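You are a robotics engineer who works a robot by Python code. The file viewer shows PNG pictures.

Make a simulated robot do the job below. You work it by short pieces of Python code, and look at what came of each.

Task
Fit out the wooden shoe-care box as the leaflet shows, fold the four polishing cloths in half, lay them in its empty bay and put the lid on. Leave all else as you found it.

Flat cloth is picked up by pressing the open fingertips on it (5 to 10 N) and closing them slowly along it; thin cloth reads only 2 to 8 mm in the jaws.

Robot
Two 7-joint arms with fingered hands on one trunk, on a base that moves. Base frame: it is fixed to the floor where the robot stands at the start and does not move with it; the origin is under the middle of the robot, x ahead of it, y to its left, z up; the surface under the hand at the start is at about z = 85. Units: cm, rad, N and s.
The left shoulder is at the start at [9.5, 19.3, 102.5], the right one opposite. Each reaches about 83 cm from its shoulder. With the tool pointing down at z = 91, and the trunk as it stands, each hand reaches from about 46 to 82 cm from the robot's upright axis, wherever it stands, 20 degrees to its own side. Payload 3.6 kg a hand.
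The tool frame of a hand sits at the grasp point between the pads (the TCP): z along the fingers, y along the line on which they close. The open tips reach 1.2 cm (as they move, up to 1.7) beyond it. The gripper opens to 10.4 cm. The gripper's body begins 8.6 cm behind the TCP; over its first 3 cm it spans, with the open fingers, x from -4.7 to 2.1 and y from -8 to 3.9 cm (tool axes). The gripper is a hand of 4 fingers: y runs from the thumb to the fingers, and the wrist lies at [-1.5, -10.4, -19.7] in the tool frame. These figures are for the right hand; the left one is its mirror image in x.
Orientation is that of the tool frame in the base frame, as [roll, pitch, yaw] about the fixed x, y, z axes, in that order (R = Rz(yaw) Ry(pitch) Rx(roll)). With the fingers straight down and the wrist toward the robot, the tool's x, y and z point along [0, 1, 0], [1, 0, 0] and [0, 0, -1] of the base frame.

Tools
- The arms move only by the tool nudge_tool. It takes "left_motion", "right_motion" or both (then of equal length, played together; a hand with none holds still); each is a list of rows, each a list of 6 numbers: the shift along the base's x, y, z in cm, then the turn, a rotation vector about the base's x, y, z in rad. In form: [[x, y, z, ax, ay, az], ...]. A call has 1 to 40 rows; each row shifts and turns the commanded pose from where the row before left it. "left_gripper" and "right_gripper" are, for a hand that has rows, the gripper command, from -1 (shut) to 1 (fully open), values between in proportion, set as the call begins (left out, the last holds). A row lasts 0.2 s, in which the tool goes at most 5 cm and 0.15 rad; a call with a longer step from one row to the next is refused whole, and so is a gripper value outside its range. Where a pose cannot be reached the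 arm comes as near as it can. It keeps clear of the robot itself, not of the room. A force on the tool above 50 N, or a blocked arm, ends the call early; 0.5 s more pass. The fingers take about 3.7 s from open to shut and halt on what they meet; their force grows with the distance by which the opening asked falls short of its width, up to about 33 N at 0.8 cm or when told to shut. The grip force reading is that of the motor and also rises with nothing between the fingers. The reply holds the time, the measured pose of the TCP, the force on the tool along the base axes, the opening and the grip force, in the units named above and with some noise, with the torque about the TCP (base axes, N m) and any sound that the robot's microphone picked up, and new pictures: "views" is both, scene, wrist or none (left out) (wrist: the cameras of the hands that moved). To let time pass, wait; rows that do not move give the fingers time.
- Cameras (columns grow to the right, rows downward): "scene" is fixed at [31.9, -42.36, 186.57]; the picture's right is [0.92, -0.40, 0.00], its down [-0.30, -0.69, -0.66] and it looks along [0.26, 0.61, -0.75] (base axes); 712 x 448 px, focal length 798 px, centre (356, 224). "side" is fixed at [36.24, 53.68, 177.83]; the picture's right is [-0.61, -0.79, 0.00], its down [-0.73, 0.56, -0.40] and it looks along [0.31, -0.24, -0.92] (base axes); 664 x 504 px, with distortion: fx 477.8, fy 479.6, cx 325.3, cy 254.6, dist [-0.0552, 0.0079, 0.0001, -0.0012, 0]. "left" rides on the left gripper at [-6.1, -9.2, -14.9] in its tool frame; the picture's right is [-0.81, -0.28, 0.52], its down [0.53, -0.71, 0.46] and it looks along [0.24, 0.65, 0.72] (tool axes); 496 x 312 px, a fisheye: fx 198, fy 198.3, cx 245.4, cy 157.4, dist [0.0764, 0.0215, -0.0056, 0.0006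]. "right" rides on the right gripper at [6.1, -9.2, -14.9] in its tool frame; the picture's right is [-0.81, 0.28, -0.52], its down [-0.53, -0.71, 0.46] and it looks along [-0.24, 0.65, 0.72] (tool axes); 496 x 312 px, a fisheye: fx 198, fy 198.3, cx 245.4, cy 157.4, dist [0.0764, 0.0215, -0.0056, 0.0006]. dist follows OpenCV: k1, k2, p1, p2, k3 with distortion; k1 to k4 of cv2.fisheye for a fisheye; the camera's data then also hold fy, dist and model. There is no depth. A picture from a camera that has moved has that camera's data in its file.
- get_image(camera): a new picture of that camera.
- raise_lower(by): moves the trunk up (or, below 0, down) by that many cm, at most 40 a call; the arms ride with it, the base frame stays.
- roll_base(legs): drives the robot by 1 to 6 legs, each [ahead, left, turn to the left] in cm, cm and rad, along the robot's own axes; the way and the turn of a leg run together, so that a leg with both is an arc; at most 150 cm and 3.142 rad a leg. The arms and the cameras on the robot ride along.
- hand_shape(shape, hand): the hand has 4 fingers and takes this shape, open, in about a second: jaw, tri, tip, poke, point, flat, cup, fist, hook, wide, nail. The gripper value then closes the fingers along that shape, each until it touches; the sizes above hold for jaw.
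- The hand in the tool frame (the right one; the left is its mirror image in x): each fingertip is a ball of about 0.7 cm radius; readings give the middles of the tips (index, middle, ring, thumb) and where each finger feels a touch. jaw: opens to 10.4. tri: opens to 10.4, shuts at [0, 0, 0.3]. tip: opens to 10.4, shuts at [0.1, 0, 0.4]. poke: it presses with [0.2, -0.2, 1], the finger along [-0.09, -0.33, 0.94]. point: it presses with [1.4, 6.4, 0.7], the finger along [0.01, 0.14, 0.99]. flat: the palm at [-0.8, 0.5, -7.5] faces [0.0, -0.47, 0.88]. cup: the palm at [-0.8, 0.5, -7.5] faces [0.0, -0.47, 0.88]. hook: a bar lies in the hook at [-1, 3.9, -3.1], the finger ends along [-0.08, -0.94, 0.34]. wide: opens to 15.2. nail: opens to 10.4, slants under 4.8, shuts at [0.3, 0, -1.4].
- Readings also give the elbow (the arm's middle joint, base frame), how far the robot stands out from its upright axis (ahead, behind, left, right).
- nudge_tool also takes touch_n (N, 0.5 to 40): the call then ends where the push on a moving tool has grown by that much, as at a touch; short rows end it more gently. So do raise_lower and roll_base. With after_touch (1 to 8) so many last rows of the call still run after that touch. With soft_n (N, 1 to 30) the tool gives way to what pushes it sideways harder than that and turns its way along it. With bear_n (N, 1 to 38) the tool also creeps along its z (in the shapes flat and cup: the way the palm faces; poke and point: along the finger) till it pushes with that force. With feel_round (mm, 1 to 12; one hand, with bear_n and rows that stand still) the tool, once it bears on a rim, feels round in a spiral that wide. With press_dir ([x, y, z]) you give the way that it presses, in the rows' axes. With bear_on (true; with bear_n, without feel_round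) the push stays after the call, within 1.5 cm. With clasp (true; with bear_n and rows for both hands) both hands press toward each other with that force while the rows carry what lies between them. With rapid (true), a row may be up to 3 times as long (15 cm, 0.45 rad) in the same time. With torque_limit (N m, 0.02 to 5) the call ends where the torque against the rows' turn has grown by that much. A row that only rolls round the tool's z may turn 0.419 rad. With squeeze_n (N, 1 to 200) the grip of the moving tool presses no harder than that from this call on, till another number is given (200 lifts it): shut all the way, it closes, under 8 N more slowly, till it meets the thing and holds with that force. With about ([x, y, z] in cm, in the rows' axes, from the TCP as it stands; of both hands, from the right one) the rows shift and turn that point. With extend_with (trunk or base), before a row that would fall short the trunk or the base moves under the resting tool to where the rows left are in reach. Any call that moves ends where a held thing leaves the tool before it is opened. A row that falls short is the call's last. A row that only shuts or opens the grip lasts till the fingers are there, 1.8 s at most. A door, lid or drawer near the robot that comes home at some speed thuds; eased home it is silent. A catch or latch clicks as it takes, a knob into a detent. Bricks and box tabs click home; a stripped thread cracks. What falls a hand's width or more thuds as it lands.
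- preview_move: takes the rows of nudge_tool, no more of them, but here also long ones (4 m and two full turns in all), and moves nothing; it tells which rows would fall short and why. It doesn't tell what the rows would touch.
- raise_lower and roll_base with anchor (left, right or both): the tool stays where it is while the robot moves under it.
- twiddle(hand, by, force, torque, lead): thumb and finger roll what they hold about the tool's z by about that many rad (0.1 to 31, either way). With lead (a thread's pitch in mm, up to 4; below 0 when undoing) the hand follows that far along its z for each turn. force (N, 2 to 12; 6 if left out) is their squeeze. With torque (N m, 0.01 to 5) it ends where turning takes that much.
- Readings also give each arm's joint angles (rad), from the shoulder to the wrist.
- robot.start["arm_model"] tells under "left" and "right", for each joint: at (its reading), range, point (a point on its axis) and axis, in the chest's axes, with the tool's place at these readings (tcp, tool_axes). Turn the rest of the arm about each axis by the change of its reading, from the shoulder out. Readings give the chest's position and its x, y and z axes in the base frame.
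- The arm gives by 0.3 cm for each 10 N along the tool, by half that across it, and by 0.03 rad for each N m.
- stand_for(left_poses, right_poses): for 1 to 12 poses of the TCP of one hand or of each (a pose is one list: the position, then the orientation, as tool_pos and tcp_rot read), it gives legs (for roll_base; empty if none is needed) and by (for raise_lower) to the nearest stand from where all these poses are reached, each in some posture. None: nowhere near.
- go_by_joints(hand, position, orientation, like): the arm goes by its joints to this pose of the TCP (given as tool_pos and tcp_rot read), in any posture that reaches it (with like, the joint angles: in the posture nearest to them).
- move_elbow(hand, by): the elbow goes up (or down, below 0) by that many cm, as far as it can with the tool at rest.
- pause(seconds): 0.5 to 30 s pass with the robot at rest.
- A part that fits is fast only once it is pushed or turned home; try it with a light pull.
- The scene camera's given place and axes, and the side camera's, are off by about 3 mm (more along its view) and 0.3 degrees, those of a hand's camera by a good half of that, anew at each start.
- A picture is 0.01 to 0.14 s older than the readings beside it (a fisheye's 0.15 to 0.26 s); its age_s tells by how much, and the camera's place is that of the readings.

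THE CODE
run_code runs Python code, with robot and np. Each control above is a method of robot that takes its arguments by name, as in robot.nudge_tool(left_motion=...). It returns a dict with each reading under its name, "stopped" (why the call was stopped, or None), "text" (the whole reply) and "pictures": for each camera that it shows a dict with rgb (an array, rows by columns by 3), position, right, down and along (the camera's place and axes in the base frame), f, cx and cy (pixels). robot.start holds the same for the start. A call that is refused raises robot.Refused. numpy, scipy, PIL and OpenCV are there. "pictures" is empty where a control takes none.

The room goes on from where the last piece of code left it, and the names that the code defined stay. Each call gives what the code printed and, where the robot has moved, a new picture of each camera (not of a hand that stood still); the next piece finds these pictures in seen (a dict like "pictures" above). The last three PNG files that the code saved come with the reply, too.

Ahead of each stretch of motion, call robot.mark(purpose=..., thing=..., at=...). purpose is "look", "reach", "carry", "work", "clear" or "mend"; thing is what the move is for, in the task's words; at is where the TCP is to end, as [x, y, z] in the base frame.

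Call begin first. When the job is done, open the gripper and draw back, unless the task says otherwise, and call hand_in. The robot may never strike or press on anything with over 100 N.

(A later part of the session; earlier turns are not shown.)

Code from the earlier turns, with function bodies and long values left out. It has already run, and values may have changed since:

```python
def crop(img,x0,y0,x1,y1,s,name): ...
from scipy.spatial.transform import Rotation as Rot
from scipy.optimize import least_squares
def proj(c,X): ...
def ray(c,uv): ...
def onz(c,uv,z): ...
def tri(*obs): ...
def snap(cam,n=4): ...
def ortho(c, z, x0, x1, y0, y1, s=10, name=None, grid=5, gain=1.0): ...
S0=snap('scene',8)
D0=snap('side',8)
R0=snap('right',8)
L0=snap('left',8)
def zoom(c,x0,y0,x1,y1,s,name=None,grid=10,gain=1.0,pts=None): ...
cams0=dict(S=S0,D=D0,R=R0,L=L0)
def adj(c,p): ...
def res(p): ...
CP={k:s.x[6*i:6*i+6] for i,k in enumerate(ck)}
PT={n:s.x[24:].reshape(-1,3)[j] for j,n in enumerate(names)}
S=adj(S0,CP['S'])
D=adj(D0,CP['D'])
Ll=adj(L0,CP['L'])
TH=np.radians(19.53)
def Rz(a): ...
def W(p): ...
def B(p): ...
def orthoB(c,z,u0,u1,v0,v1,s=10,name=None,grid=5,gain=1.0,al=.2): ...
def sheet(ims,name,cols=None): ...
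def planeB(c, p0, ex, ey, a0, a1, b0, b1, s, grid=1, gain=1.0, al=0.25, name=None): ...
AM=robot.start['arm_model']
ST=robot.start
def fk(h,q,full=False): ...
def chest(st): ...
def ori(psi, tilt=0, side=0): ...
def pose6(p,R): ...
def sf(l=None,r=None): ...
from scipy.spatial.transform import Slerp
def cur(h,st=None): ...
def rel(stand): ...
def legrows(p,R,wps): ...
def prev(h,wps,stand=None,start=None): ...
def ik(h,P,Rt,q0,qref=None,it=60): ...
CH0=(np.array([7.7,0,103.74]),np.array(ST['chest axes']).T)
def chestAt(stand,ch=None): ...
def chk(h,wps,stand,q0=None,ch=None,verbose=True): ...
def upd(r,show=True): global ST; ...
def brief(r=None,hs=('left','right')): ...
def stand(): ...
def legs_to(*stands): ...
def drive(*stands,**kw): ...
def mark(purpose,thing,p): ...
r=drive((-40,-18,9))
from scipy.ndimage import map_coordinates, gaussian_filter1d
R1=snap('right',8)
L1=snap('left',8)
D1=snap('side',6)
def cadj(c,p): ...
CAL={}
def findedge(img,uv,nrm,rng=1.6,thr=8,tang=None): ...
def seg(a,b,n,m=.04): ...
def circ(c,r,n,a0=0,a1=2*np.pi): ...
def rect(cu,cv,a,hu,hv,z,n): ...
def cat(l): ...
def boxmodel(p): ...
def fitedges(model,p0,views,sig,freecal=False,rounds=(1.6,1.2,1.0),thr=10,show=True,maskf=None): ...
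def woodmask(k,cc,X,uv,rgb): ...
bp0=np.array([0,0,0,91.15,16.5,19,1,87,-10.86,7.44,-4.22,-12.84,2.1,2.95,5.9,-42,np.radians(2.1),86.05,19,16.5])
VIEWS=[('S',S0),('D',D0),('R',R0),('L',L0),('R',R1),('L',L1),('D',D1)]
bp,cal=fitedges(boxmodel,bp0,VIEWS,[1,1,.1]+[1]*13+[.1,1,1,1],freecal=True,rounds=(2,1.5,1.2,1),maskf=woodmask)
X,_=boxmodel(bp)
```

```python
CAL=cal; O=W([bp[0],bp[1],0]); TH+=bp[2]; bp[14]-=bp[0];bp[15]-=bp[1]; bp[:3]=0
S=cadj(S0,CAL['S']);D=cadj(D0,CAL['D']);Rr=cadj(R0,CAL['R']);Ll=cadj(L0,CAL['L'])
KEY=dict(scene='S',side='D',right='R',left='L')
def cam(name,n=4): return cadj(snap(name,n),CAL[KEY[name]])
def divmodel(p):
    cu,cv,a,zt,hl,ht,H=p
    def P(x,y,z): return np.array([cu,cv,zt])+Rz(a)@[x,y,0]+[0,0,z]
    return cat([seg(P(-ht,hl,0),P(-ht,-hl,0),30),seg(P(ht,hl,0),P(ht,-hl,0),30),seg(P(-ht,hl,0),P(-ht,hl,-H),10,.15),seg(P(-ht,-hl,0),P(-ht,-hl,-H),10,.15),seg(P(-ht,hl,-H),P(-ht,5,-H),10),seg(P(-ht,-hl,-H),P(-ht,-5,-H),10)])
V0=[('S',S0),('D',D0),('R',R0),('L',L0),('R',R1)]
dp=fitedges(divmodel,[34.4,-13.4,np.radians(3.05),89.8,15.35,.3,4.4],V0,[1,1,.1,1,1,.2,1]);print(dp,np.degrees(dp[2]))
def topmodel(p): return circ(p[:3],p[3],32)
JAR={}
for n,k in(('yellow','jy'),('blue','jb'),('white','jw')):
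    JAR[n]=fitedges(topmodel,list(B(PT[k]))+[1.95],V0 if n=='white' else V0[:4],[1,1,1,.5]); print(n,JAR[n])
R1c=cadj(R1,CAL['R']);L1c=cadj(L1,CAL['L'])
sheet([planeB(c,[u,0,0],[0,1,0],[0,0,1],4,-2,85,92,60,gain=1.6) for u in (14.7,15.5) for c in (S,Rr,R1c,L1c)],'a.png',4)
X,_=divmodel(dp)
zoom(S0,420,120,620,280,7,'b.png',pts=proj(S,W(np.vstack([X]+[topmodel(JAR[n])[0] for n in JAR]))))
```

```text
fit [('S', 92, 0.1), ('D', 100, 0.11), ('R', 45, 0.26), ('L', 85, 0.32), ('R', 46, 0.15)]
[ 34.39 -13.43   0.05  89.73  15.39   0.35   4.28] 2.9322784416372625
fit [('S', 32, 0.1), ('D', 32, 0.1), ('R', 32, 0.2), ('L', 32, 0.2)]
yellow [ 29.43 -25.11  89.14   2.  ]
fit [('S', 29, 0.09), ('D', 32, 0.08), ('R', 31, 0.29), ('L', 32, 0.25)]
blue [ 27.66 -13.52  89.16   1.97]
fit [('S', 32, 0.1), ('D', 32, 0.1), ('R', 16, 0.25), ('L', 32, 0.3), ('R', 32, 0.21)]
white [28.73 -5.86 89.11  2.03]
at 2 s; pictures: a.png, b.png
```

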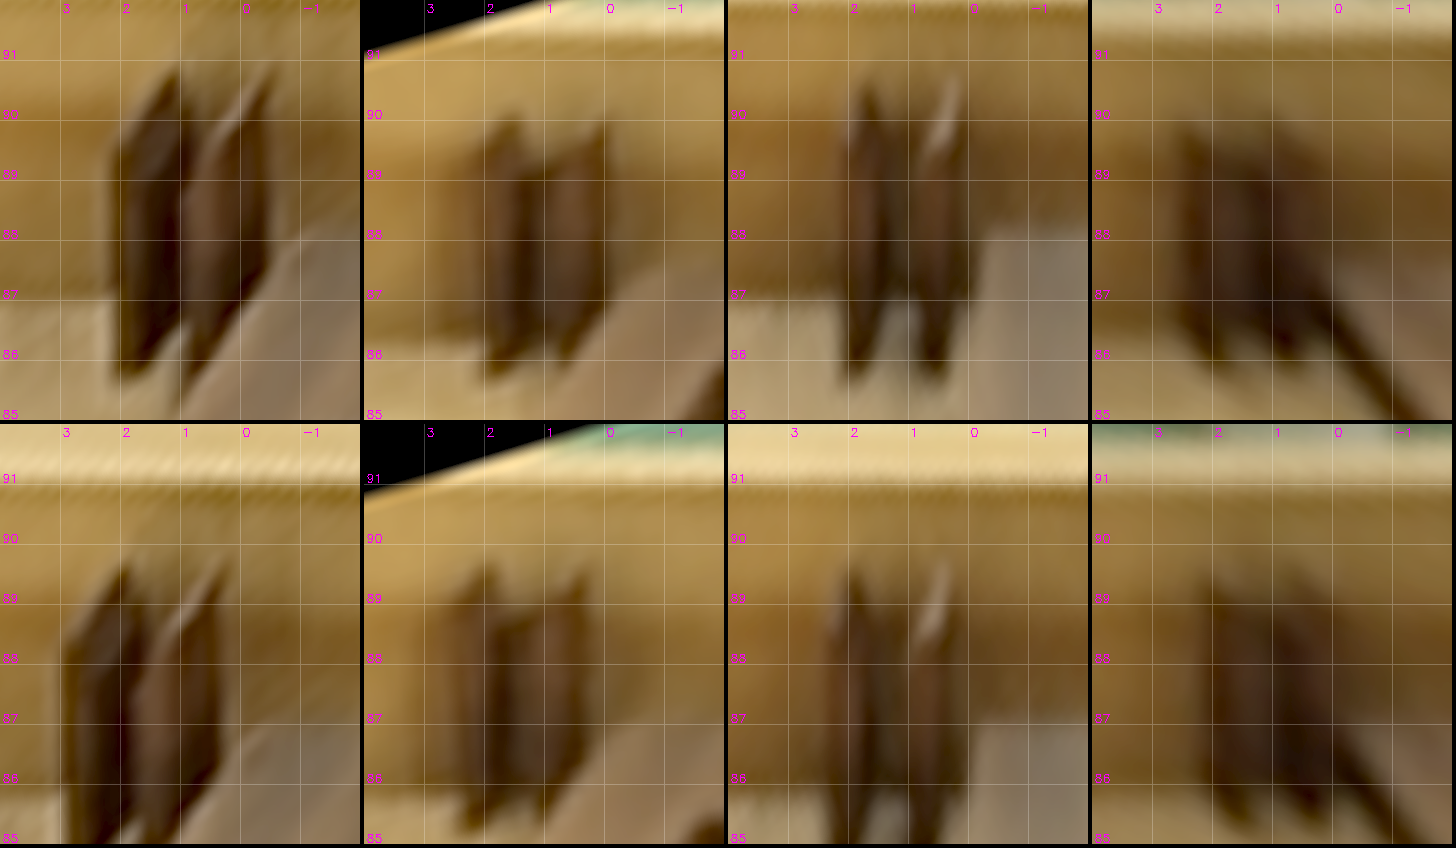

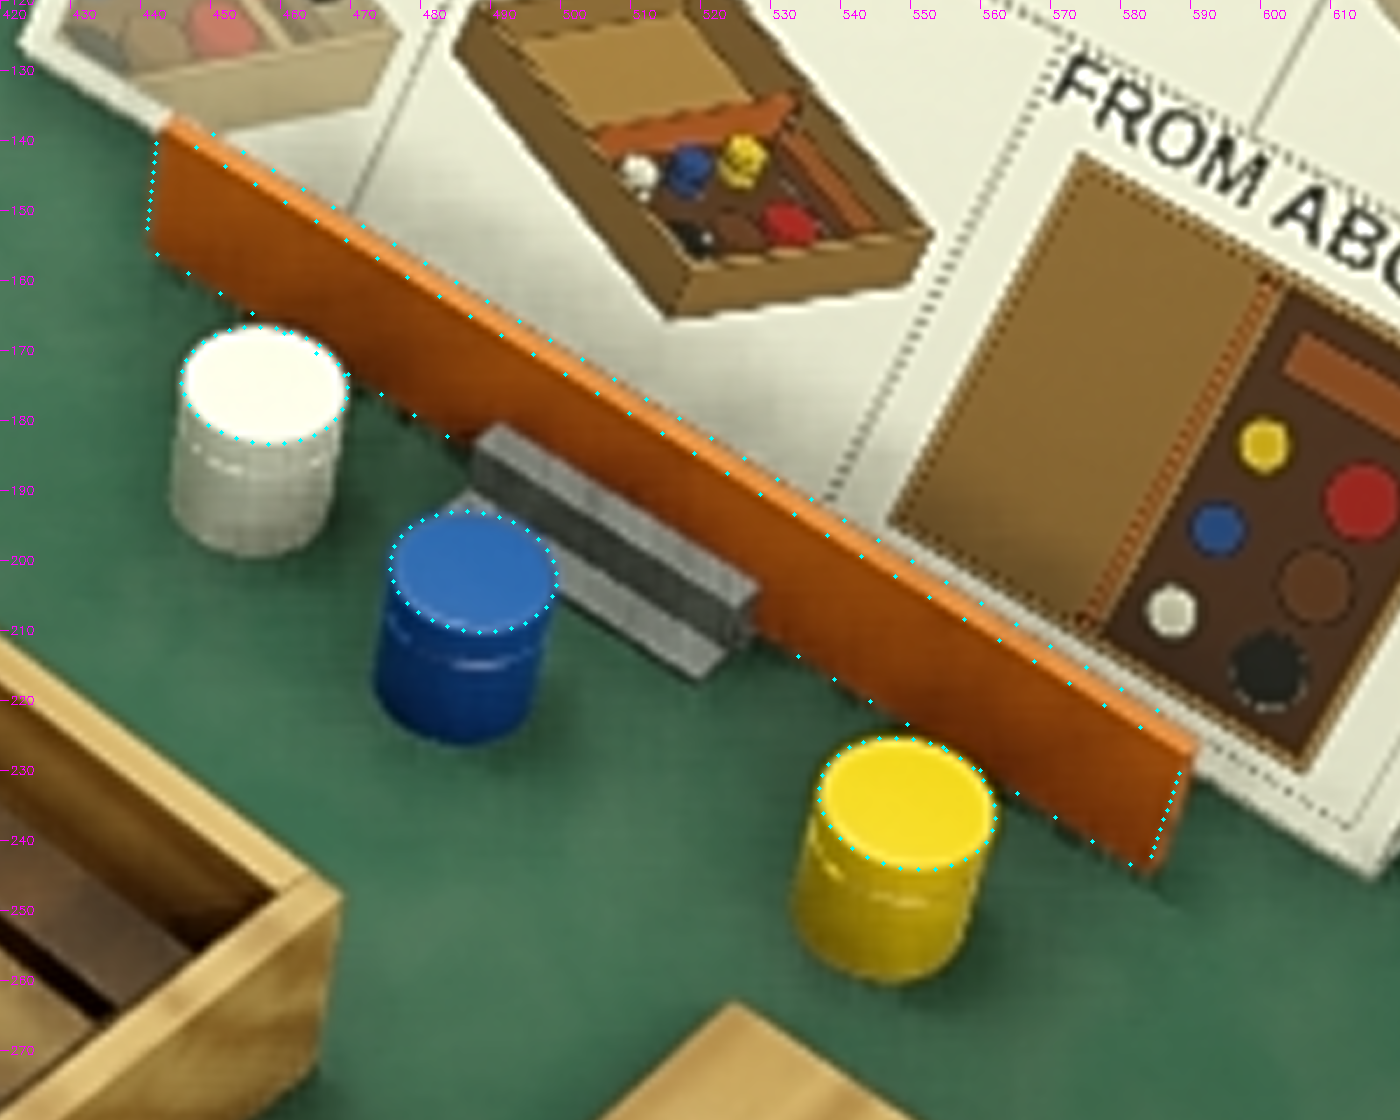

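```python
from scipy.ndimage import uniform_filter1d
def curB(h): p,R=cur(h); return B(p),R
def dense(h,wps,v=4.,w=.13,start=None):
    p,R=start or curB(h); Ps=[np.array(p,float)];Rs=[R];T=[0.]
    for wp in wps:
        q=np.array(wp[0],float); Q=wp[1] if len(wp)>1 and wp[1] is not None else Rs[-1]; vv=wp[2] if len(wp)>2 else v
        T.append(T[-1]+max(np.linalg.norm(q-Ps[-1])/vv,Rot.from_matrix(Q@Rs[-1].T).magnitude()/w,1e-3)); Ps.append(q);Rs.append(Q)
    return np.array(T),np.array(Ps),Rs
def sample(T,Ps,Rs,n,sm):
    tt=np.arange(0,n*10+1)/10; span=max(n-sm,.3); s=np.clip((tt-(n-span)/2)/span,0,1)*T[-1]
    P=np.stack([np.interp(s,T,Ps[:,i]) for i in range(3)],1); Q=Slerp(T,Rot.from_matrix(Rs))(s).as_quat()
    for i in range(1,len(Q)):
        if Q[i]@Q[i-1]<0: Q[i]*=-1
    k=int((n-span)*10)//2*2+1 if int((n-span)*10)%2==0 else int((n-span)*10)
    if k>1: P=uniform_filter1d(P,k,axis=0,mode='nearest'); Q=uniform_filter1d(Q,k,axis=0,mode='nearest')
    P=P[::10];Rm=Rot.from_quat(Q[::10]).as_matrix(); P[0]=Ps[0];P[-1]=Ps[-1];Rm[0]=Rs[0];Rm[-1]=Rs[-1]
    return legrows(W(P[0]),Rm[0],[(W(a),b) for a,b in zip(P[1:],Rm[1:])])
def plan(left=None,right=None,v=4.,w=.13,sm=1.6,nmin=1,hold=0):
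    ds={h:dense(h,x,v,w) for h,x in(('left',left),('right',right)) if x}
    n=max(nmin,int(np.ceil(max(d[0][-1] for d in ds.values())+sm)))
    return {h+'_motion':sample(*d,n,sm)+[[0.]*6]*hold for h,d in ds.items()}
def gv(wd): return float(np.clip(wd/10.4*2-1,-1,1))
def go(left=None,right=None,lw=None,rw=None,v=4.,w=.13,sm=1.6,nmin=1,hold=0,check=True,dry=False,**kw):
    m=plan(left,right,v,w,sm,nmin,hold)
    if check or dry:
        o=robot.preview_move(**m)
        if dry or 'every row is in reach' not in o['text']:
            print('PREVIEW',len(list(m.values())[0]),'rows:',o['text'].split('\n')[0] if 'every row' in o['text'] else o['text'])
            if not dry: raise RuntimeError('not in reach')
            return m
    if lw is not None: kw['left_gripper']=gv(lw)
    if rw is not None: kw['right_gripper']=gv(rw)
    r=robot.nudge_tool(**m,**kw); upd(r,False); brief(r,[h for h,x in(('left',left),('right',right)) if x]); return r
def grip(lw=None,rw=None,n=1,**kw):
    hs=[]
    for h,x in(('left',lw),('right',rw)):
        if x is not None: kw[h+'_motion']=[[0.]*6]*n; kw[h+'_gripper']=gv(x); hs.append(h)
    r=robot.nudge_tool(**kw); upd(r,False); brief(r,hs); return r
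a=np.degrees(dp[2]); Rd=ori(a); xt=Rz(-TH)@Rd[:,0]
gd=np.array([dp[0],dp[1],89.0])+0.3*xt
print(gd)
go(right=[(gd+[-3,0,7],Rd),(gd+[0,0,3.5],Rd,2)],dry=True)
r=go(right=[(gd+[-3,0,7],Rd),(gd+[0,0,3.5],Rd,1.5)],v=3,rw=2.6,nmin=14)
print(ST['right_fingertips'])
```

```text
[ 34.37 -13.13  89.  ]
PREVIEW 11 rows: every row is in reach
t 5.4 stopped: None
  | right joints allow a turn about the tool's z of: [0.698, -0.873]
  r B[ 34.37 -13.11  92.46] psi 2.8 z[-0.002, 0.002, -1.0] F[-0.29 -0.22 -0.1 ] M[ 0.02 -0.05  0.01] w 2.57 ff 0.0 q[ 2.37  0.22 -1.55  0.92  1.19 -1.27  0.85] elb[  3. -35. 108.]
[[0.61, 1.97, 0.48], [-1.11, 2.12, 0.43], [-2.71, 2.14, 0.02], [0.04, -2.03, 0.27]]
at 5 s; pictures: scene, right, side
```

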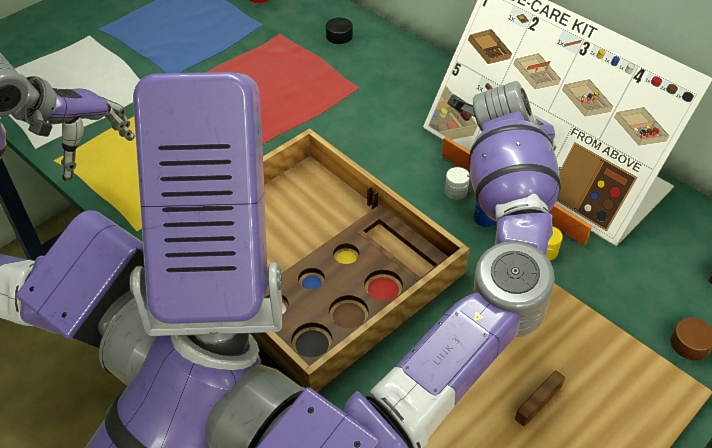

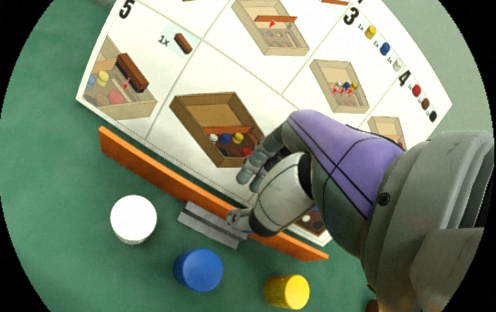

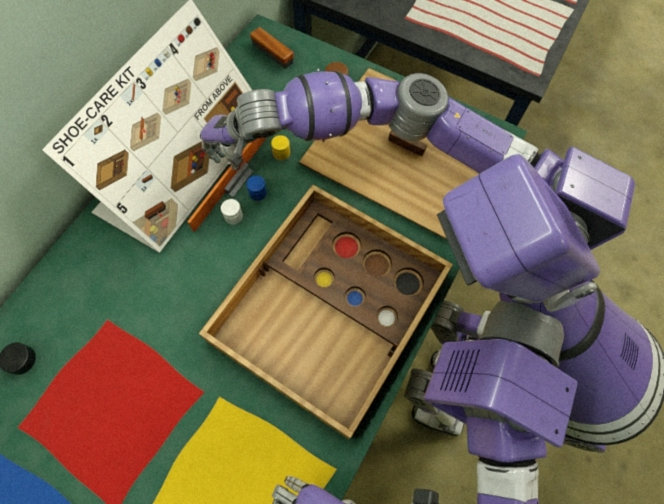

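```python
R2=snap('right',8); R2c=cadj(R2,CAL['R'])
X=np.vstack([divmodel(dp)[0]]+[topmodel(JAR[n])[0] for n in JAR])
zoom(R2,80,110,340,312,5,'a.png',pts=proj(R2c,W(X)))
zoom(R2,70,0,460,180,3.8,'b.png',grid=0)
for n in JAR:
    j=fitedges(topmodel,JAR[n],[('R',R2)],[1,1,.001,.5],rounds=(2.5,1.5,1)); print(n,j,j-JAR[n])
```

```text
fit [('R', 32, 0.06)]
yellow [ 29.29 -25.06  89.14   1.97] [-0.14  0.05 -0.   -0.03]
fit [('R', 32, 0.09)]
blue [ 27.57 -13.47  89.16   1.92] [-0.09  0.05 -0.   -0.05]
fit [('R', 32, 0.05)]
white [28.6  -5.83 89.11  1.99] [-0.13  0.03 -0.   -0.04]
at 5 s; pictures: a.png, b.png
```

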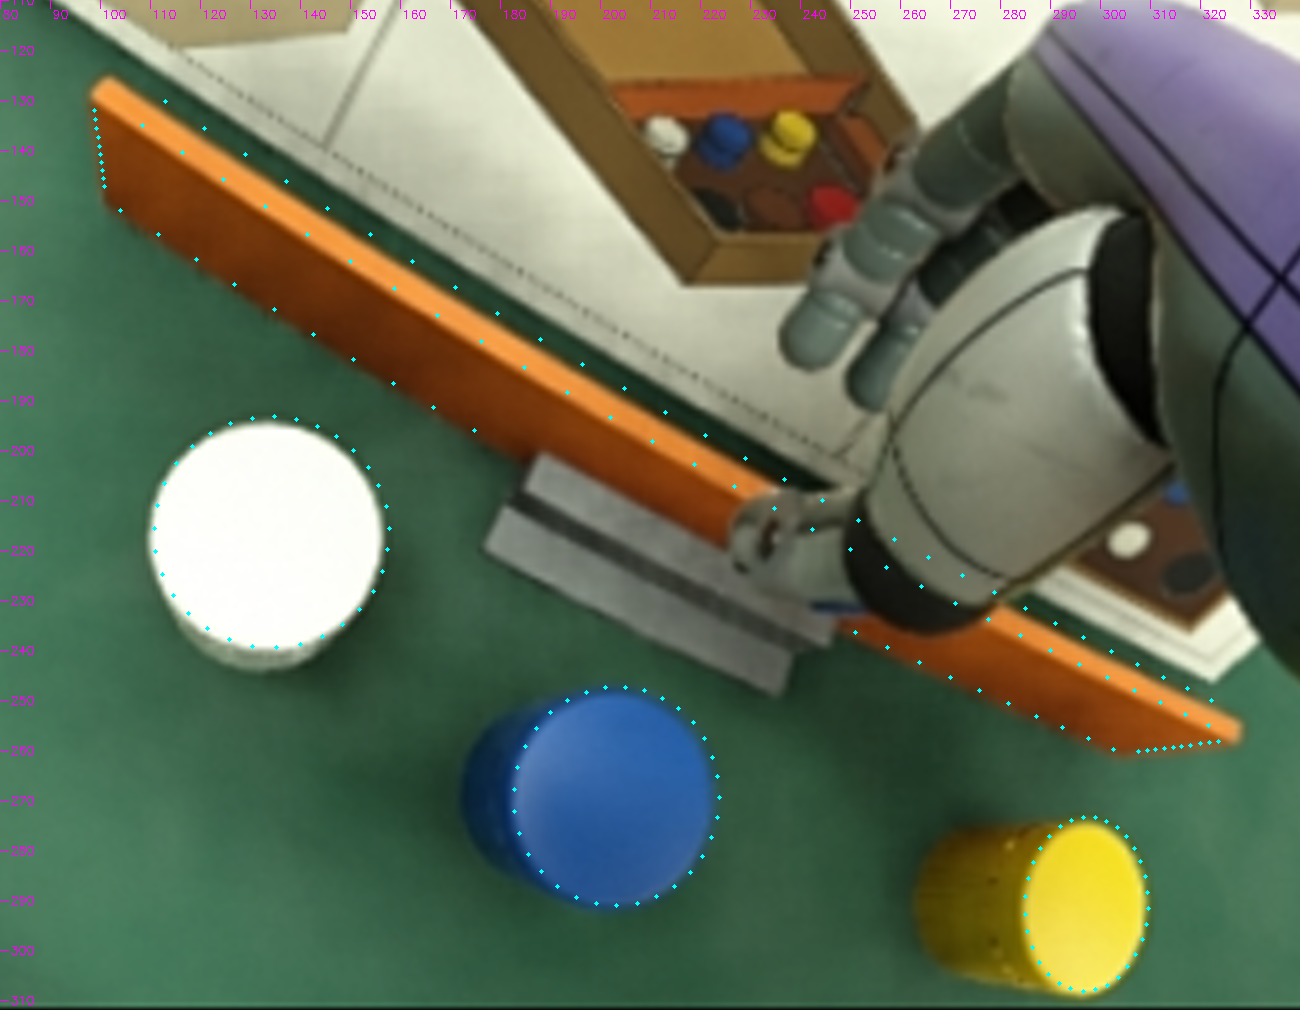

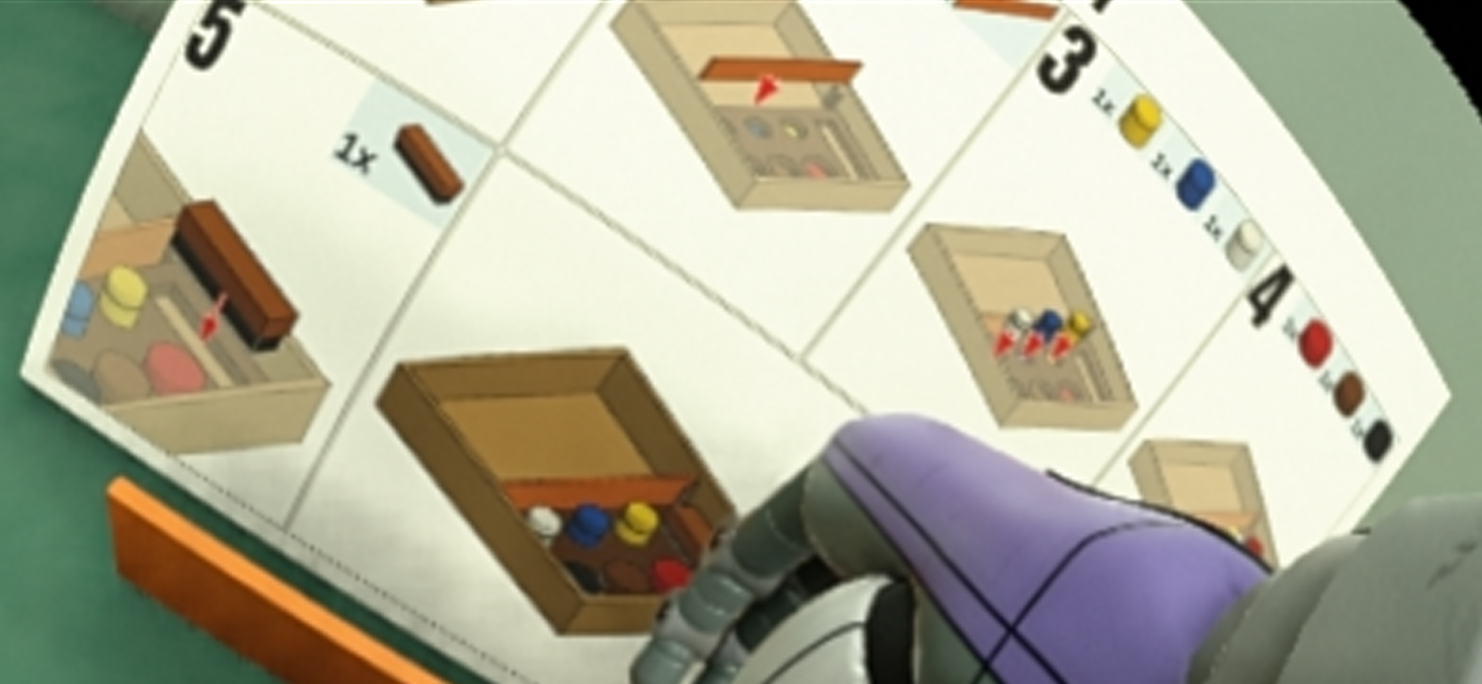

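```python
gd=gd+[-.13,.03,0]
go(right=[(gd,Rd)],v=1.5)
r=grip(rw=0,n=2,squeeze_n=18); print(r['text'])
```

```text
t 6.6 stopped: None
  | right joints allow a turn about the tool's z of: [0.698, -1.047]
  r B[ 34.31 -13.13  89.03] psi 2.8 z[0.0, 0.002, -1.0] F[-0.25  0.19  0.  ] M[-0.03 -0.02 -0.02] w 2.57 ff 0.0 q[ 2.32  0.24 -1.56  0.97  1.14 -1.24  0.9 ] elb[  4. -36. 106.]
t 8.8 stopped: None
  | left_mean force: [-0.1, 0.19, -0.06] | right_mean force: [-0.92, -0.18, 0.34] | right_touch: [[0.62, 0.14, 0.33], [-1.07, 0.14, 0.35], [-2.78, -0.03, -0.05], [-0.03, -0.44, 0.46]] | right joints allow a turn about the tool's z of: [0.698, -1.047]
  r B[ 34.22 -13.12  89.03] psi 3.3 z[0.004, -0.005, -1.0] F[-2.04  0.83  0.4 ] M[-0.02  0.02  0.1 ] w 0.00 ff 17.6 q[ 2.32  0.24 -1.56  0.98  1.14 -1.24  0.9 ] elb[  4. -36. 106.]
time: 8.8
left_tool_pos: [31.25, 57.58, 100.03]
left_tcp_rot: [3.14, 0.0, 2.066]
left_force: [-0.3, 0.2, -0.2]
left_mean force: [-0.1, 0.19, -0.06]
left_moment: [-0.03, -0.05, -0.02]
left_grip_width: 10.37
left_finger_force: 0.0
left_shape: jaw
left_fingertips: [[-0.58, 5.86, 0.29], [1.14, 5.91, 0.48], [2.71, 6.04, 0.0], [-0.04, -5.88, 0.21]]
left_joint angles: [-0.503, 1.105, 2.018, 2.211, 1.799, -1.712, 0.215]
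left_elbow: [2.4, 47.4, 98.9]
right_tool_pos: [94.85, 35.02, 89.03]
right_tcp_rot: [3.138, 0.005, 1.969]
right_force: [-2.2, 0.1, 0.4]
right_mean force: [-0.92, -0.18, 0.34]
right_moment: [-0.03, 0.01, 0.1]
right_grip_width: 0.0
right_finger_force: 17.6
right_shape: jaw
right_fingertips: [[0.52, 0.61, 0.27], [-1.08, 0.65, 0.4], [-2.8, 0.54, -0.05], [0.01, -0.93, 0.31]]
right_touch: [[0.62, 0.14, 0.33], [-1.07, 0.14, 0.35], [-2.78, -0.03, -0.05], [-0.03, -0.44, 0.46]]
right_joint angles: [2.318, 0.244, -1.559, 0.981, 1.14, -1.236, 0.899]
right_elbow: [73.5, 3.6, 106.0]
right joints allow a turn about the tool's z of: [0.698, -1.047]
trunk travel left (down, up): [-25.3, 28.3]
robot x, y, heading: [26.66, 5.84, 0.491]
stands out: [79.0, 29.0, 55.0, 31.0]
chest position: [33.62, 9.32, 103.77]
chest axes: [[0.7072, 0.3805, -0.5959], [-0.4739, 0.8806, -0.0001], [0.5248, 0.2825, 0.803]]
at 9 s; pictures: scene, right, side
```

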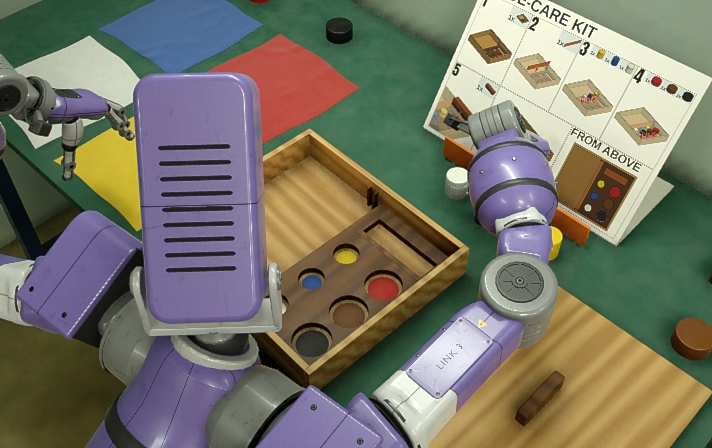

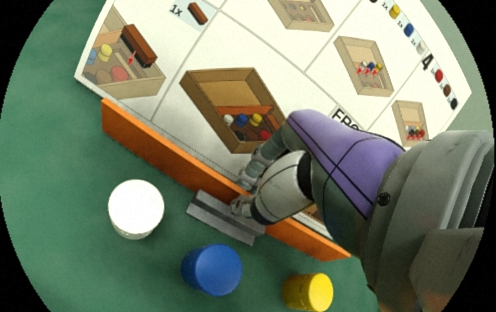

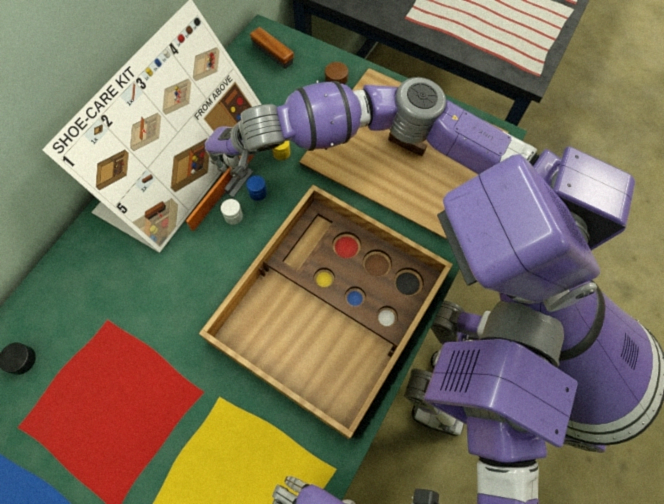

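```python
mark('carry','divider',[0,1.3,89.6])
p,R=curB('right')
R3=cam('right',4)
tgt=np.array([-0.3,1.35,96.0])
r=go(right=[(p+[0,0,2.5],R,1.2),(p+[-.5,0,7.5],R,2.5),(tgt+[0,0,1],ori(90)),(tgt,ori(90),1.5)],w=.11); print(ST['right_fingertips'])
```

```text
t 13.3 stopped: None
  | right_touch: [[0.76, 0.26, 0.41], [-0.88, -0.01, 0.34], [-2.66, -0.18, -0.04], [0.11, -0.39, 0.3]] | right joints allow a turn about the tool's z of: [2.793, -1.92]
  r B[-0.21  1.38 95.97] psi 90.0 z[-0.003, -0.006, -1.0] F[ 0.28 -0.1  -0.4 ] M[0.01 0.04 0.02] w 0.00 ff 18.0 q[ 2.34  0.27 -1.29  1.82  1.67 -1.21  0.18] elb[  3. -37. 107.]
[[0.75, 0.68, 0.37], [-1.01, 0.47, 0.35], [-2.7, 0.27, 0.0], [0.12, -0.89, 0.27]]
at 13 s; pictures: scene, right, side
```

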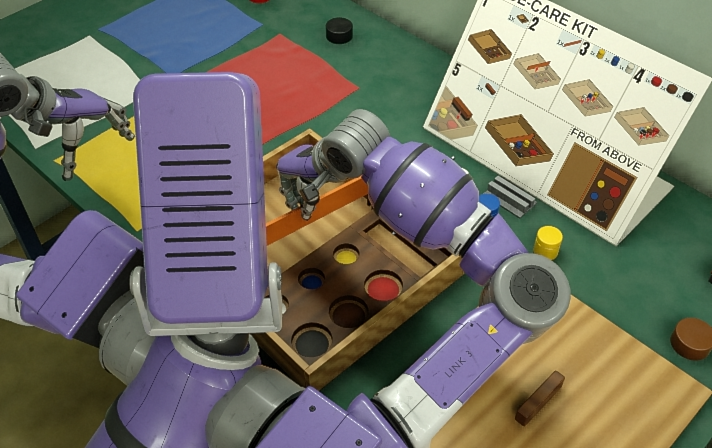

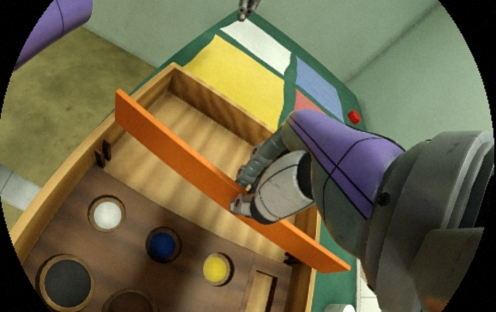

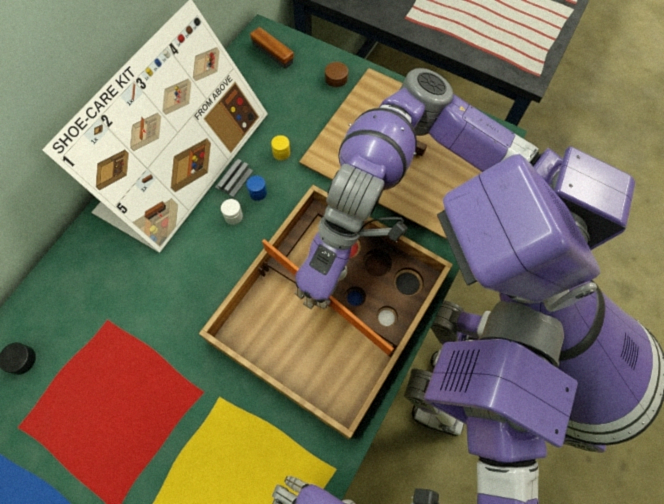

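```python
R4=snap('right',8);D4=snap('side',6);S4=snap('scene',6);L4=snap('left',6)
sheet([zoom(R4,90,70,370,290,4),zoom(D4,250,220,410,370,5)],'a.png')
sheet([zoom(S4,250,150,400,270,5),zoom(L4,280,0,496,130,4)],'b.png')
```

```text
at 13 s; pictures: b.png
```

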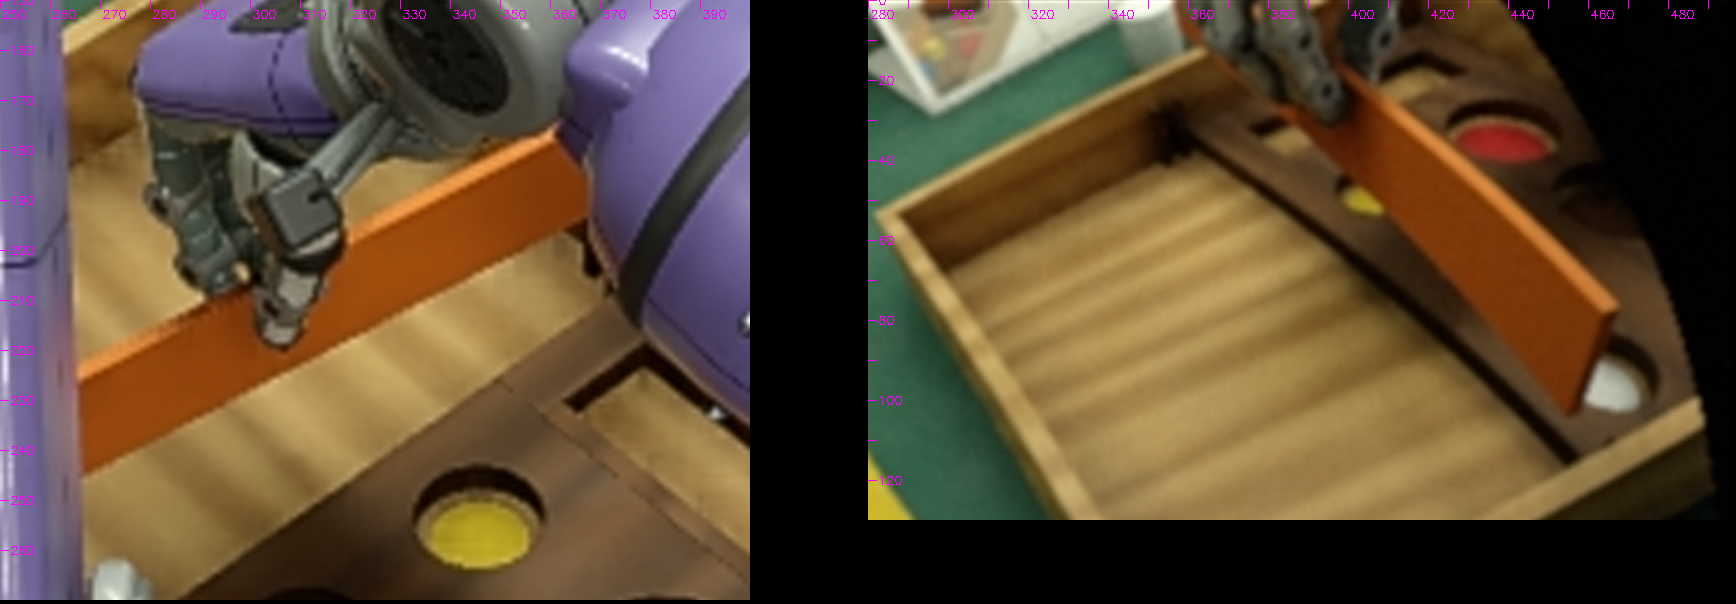

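```python
zoom(R4,90,70,370,290,4.5,'a.png');zoom(D4,250,220,410,370,6,'b.png')
```

```text
at 13 s; pictures: a.png, b.png
```

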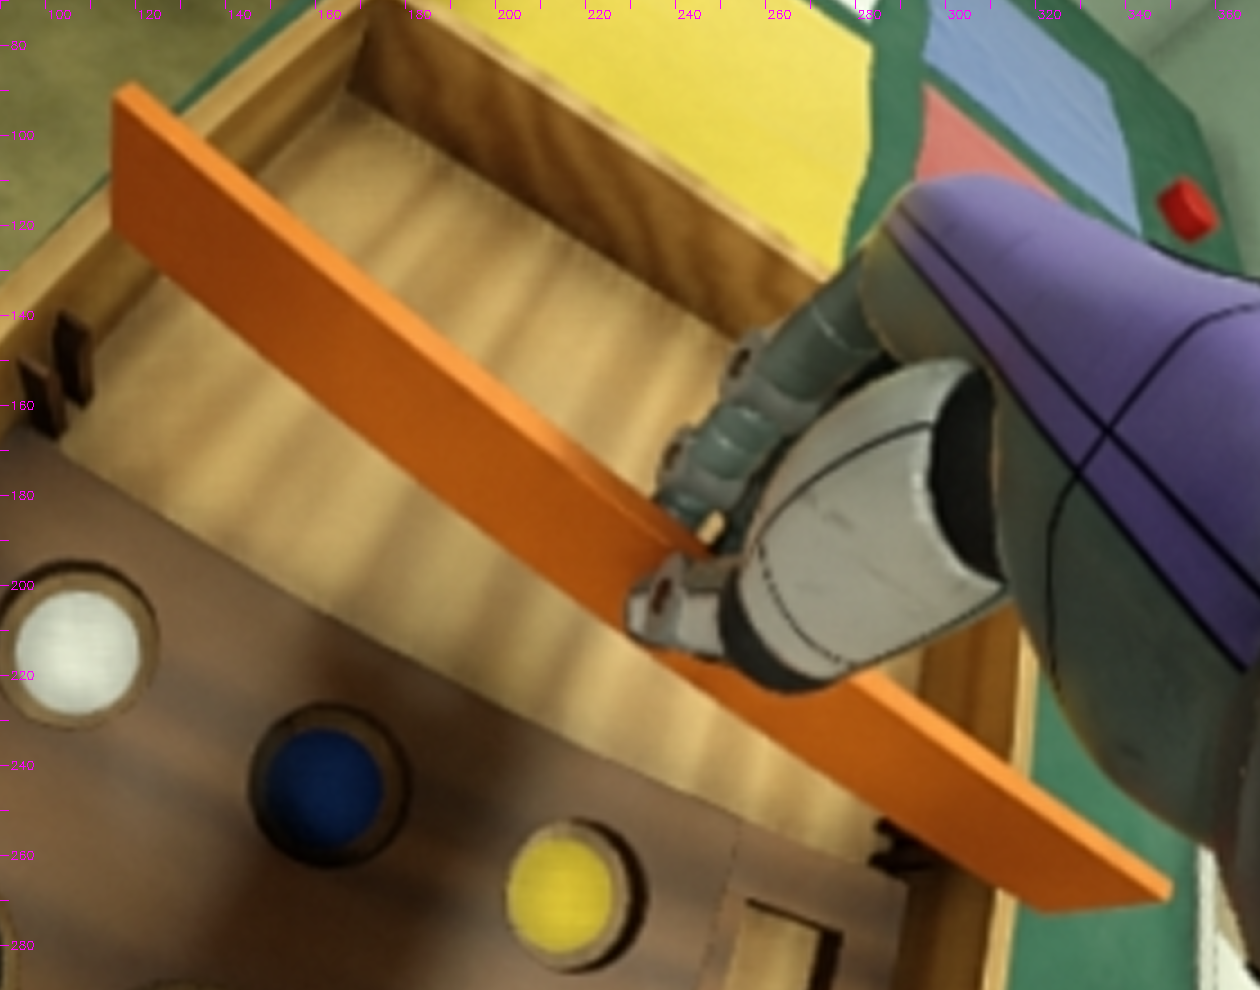

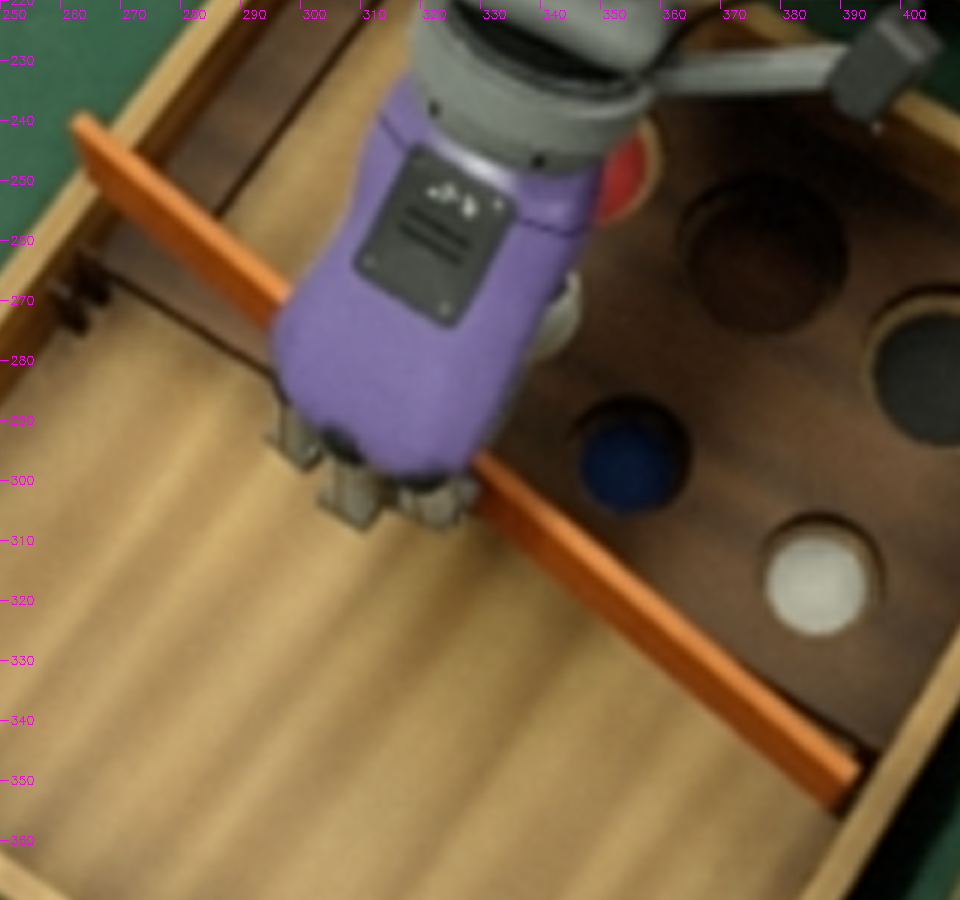

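```python
def cuboid(hs,nper=(30,6,8)):
    X=[];T=[];N=[]
    for ax in range(3):
        o=[i for i in range(3) if i!=ax]
        for s0 in(-1,1):
            for s1 in(-1,1):
                a=np.zeros(3);a[o[0]]=s0*hs[o[0]];a[o[1]]=s1*hs[o[1]];b=a.copy();a[ax]=-hs[ax];b[ax]=hs[ax]
                x,t=seg(a,b,nper[ax],.04 if nper[ax]>10 else .2);X.append(x);T.append(t)
                n=np.zeros((2,3));n[0,o[0]]=s0;n[1,o[1]]=s1;N.append(np.repeat(n[None],len(x),0))
    return np.vstack(X),np.vstack(T),np.vstack(N)
def fitcub(p0,views,sig,nper=(30,2,8),rounds=(3,2,1.2,1),extra=None,thr=10):
    st={}
    def model(p):
        X,T,N=cuboid(p[6:9],nper);Rm=Rot.from_rotvec(p[3:6]).as_matrix(); st['N']=N@Rm.T; return X@Rm.T+p[:3],T@Rm.T
    def mask(k,cc,X,uv,rgb):
        d=B(cc['position'])-X; d/=np.linalg.norm(d,axis=1)[:,None]; f=(st['N']*d[:,None,:]).sum(2)
        ok=(f.max(1)>.03)&woodmask(k,cc,X,uv,rgb)
        return ok&extra(k,cc,X,uv,rgb) if extra else ok
    p=fitedges(model,p0,views,sig,rounds=rounds,maskf=mask,thr=thr); return p,model(p)[0]
R4c=cadj(R4,CAL['R']);D4c=cadj(D4,CAL['D'])
e0,_=tri((R4c,(117.3,89.6)),(D4c,(392.3,348.6))); e1,_=tri((R4c,(350.4,267.8)),(D4c,(262.6,239.4))); e0=B(e0);e1=B(e1); print(e0,e1,np.linalg.norm(e1-e0))
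d=(e1-e0)/np.linalg.norm(e1-e0); y=np.cross([0,0,1],d);y/=np.linalg.norm(y); Rm=np.array([d,y,np.cross(d,y)]).T
p0=np.r_[(e0+e1)/2-2.15*Rm[:,2],Rot.from_matrix(Rm).as_rotvec(),15.37,.3,2.15]
dq,X=fitcub(p0,[('R',R4),('D',D4),('S',S4),('L',L4)],[1,1,1,.2,.2,.2,.1,.05,.1]); print(dq[:3],np.degrees(dq[3:6]),dq[6:])
zoom(R4,90,70,370,290,4.5,'a.png',pts=proj(R4c,W(np.vstack([X,boxmodel(bp)[0]]))));zoom(D4,250,220,410,370,6,'b.png',pts=proj(D4c,W(X)))
b2=fitedges(boxmodel,bp,[('R',R4)],[1,1,.1]+[.001]*17,rounds=(2.5,1.5,1),maskf=woodmask);print(b2[:3])
```

```text
[-14.97   3.35  96.75] [15.42 -0.95 97.05] 30.69918021357228
fit [('R', 105, 0.1), ('D', 59, 0.49), ('S', 56, 0.5), ('L', 69, 0.37)]
[ 0.16  1.13 94.82] [ 0.05 -0.24 -7.91] [15.2   0.29  2.17]
fit [('R', 89, 0.3)]
[-0.11  0.02  0.01]
at 13 s; pictures: a.png, b.png
```

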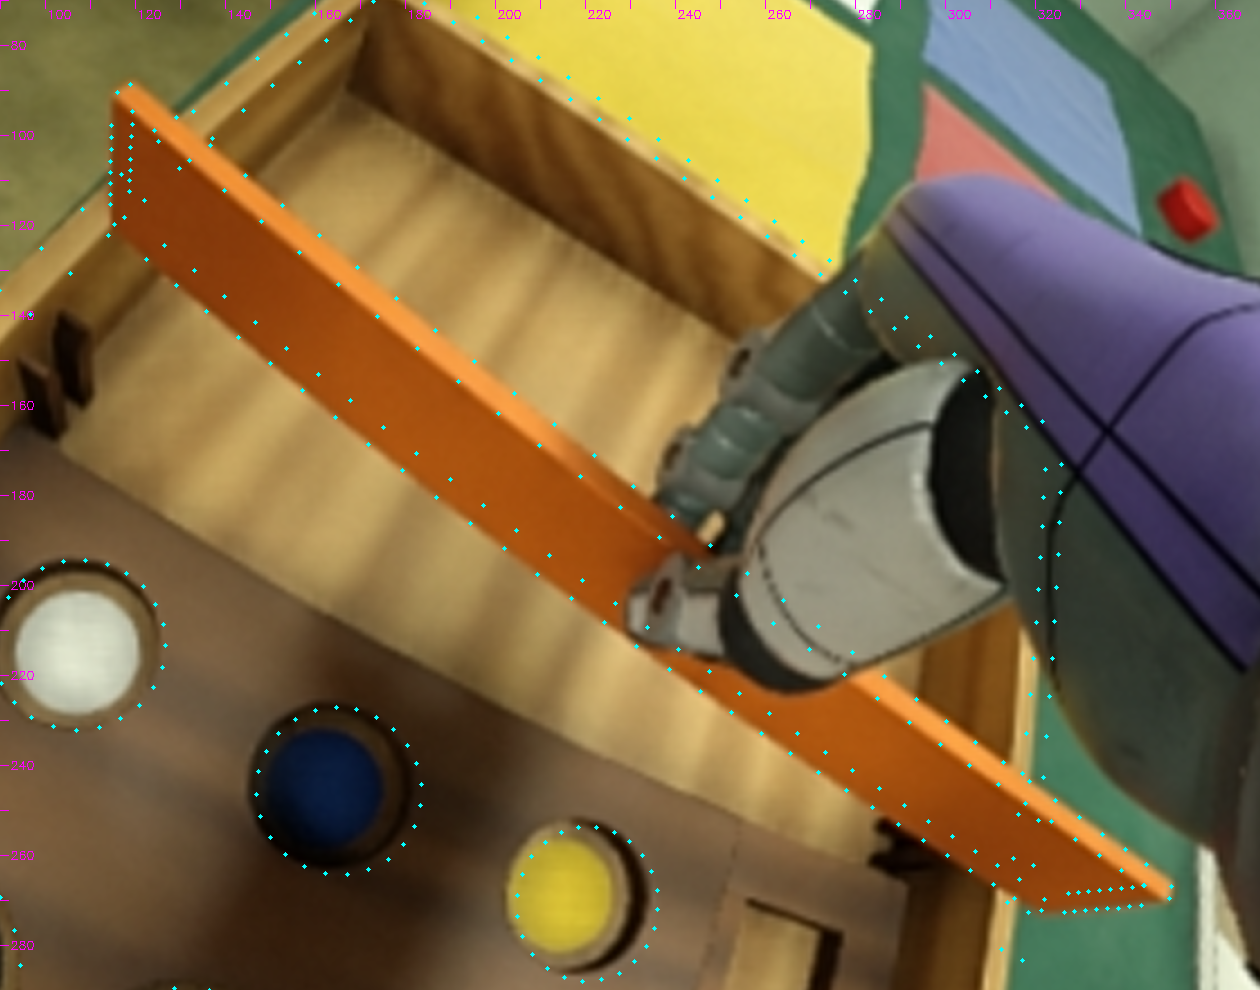

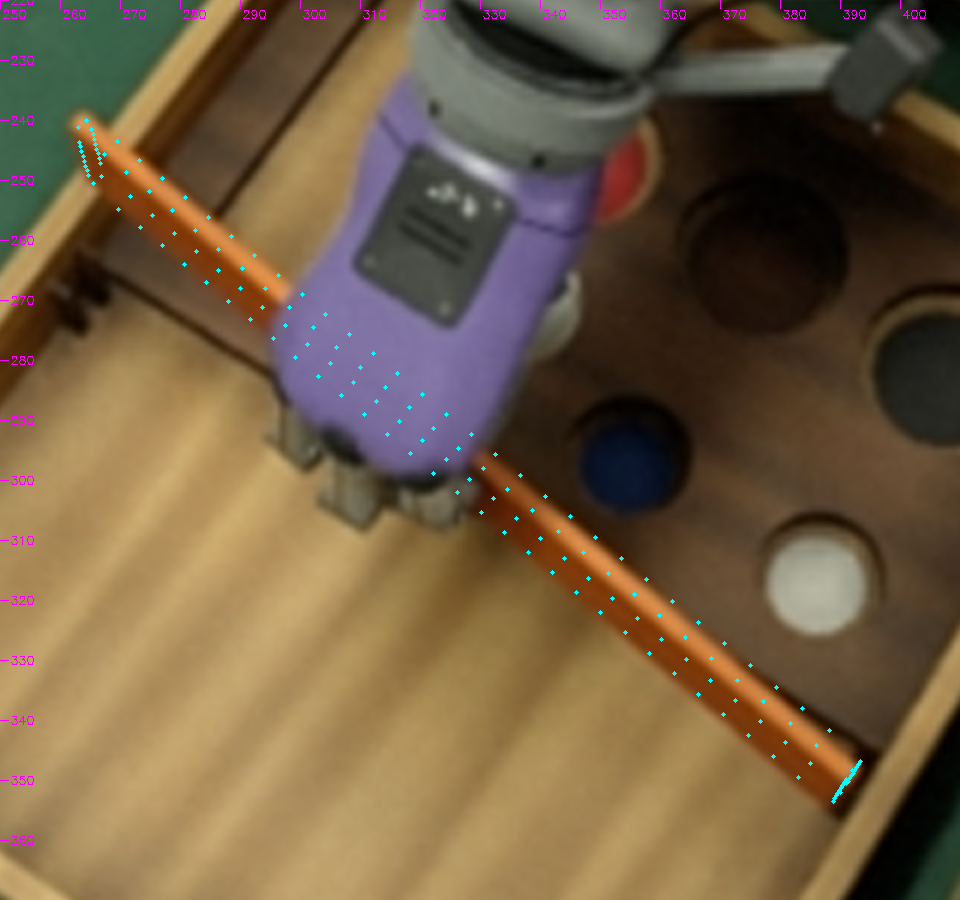

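```python
def register(c,k,model=None,p=None,rounds=(4,3,2,1.2,1),maskf=woodmask,sig=(.15,.006),show=True):
    # refine one picture's camera pose on the known box edges
    c0=cadj(c,CAL[k]); X,T=(model or boxmodel)(bp if p is None else p); x=np.zeros(6)
    for rng in rounds:
        cc=cadj(c0,x); uv=proj(cc,W(X)); t=proj(cc,W(X+.05*T))-uv; t/=np.linalg.norm(t,axis=1)[:,None]+1e-9; nr=np.stack([t[:,1],-t[:,0]],1)
        e,ok=findedge(c['rgb'],uv,nr,rng,8)
        rgb=c['rgb'][np.clip(uv[:,1].round().astype(int),0,c['rgb'].shape[0]-1),np.clip(uv[:,0].round().astype(int),0,c['rgb'].shape[1]-1)].astype(int)
        ok&=maskf(k,cc,X,uv,rgb)
        def rs(x,raw=False):
            d=((proj(cadj(c0,x),W(X[ok]))-e[ok])*nr[ok]).sum(1)
            if raw: return d
            return np.r_[np.sign(d)*np.sqrt(np.log1p((d/max(.35,rng/4))**2)),x/np.repeat(sig,3)]
        x=least_squares(rs,x,x_scale='jac').x
    if show: print('reg',k,ok.sum(),np.median(np.abs(rs(x,True))).round(2),x[:3],np.degrees(x[3:]))
    return cadj(c0,x)
R4r=register(R4,'R'); D4r=register(D4,'D'); L4r=register(L4,'L'); S4r=register(S4,'S')
dq2,X=fitcub(dq,[(None,R4r),(None,D4r),(None,S4r),(None,L4r)],[1,1,1,.2,.2,.2,.2,.05,.1],rounds=(2,1.2,1)); print(dq2[:3],np.degrees(dq2[3:6]),dq2[6:])
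zoom(R4,0,50,370,312,3.6,'a.png',pts=proj(R4r,W(np.vstack([X,boxmodel(bp)[0]]))))
sheet([orthoB(R4r,z,-17,-12,-2,4,70,grid=1,gain=1.6) for z in (86,88.6,89.5)],'b.png')
```

```text
reg R 173 0.11 [ 0.35  0.05 -0.26] [-0.13  0.19  0.48]
reg D 282 0.1 [-0.03 -0.01  0.  ] [-0.01  0.02 -0.02]
reg L 159 0.11 [-0.01 -0.02  0.21] [ 0.04  0.07 -0.01]
reg S 219 0.1 [ 0.01 -0.03  0.02] [-0.01 -0.   -0.01]
fit [(None, 87, 0.11), (None, 83, 0.13), (None, 25, 0.61), (None, 66, 0.22)]
[ 0.22  1.21 94.88] [-0.58 -0.14 -8.48] [15.34  0.3   2.15]
at 13 s; pictures: a.png, b.png
```

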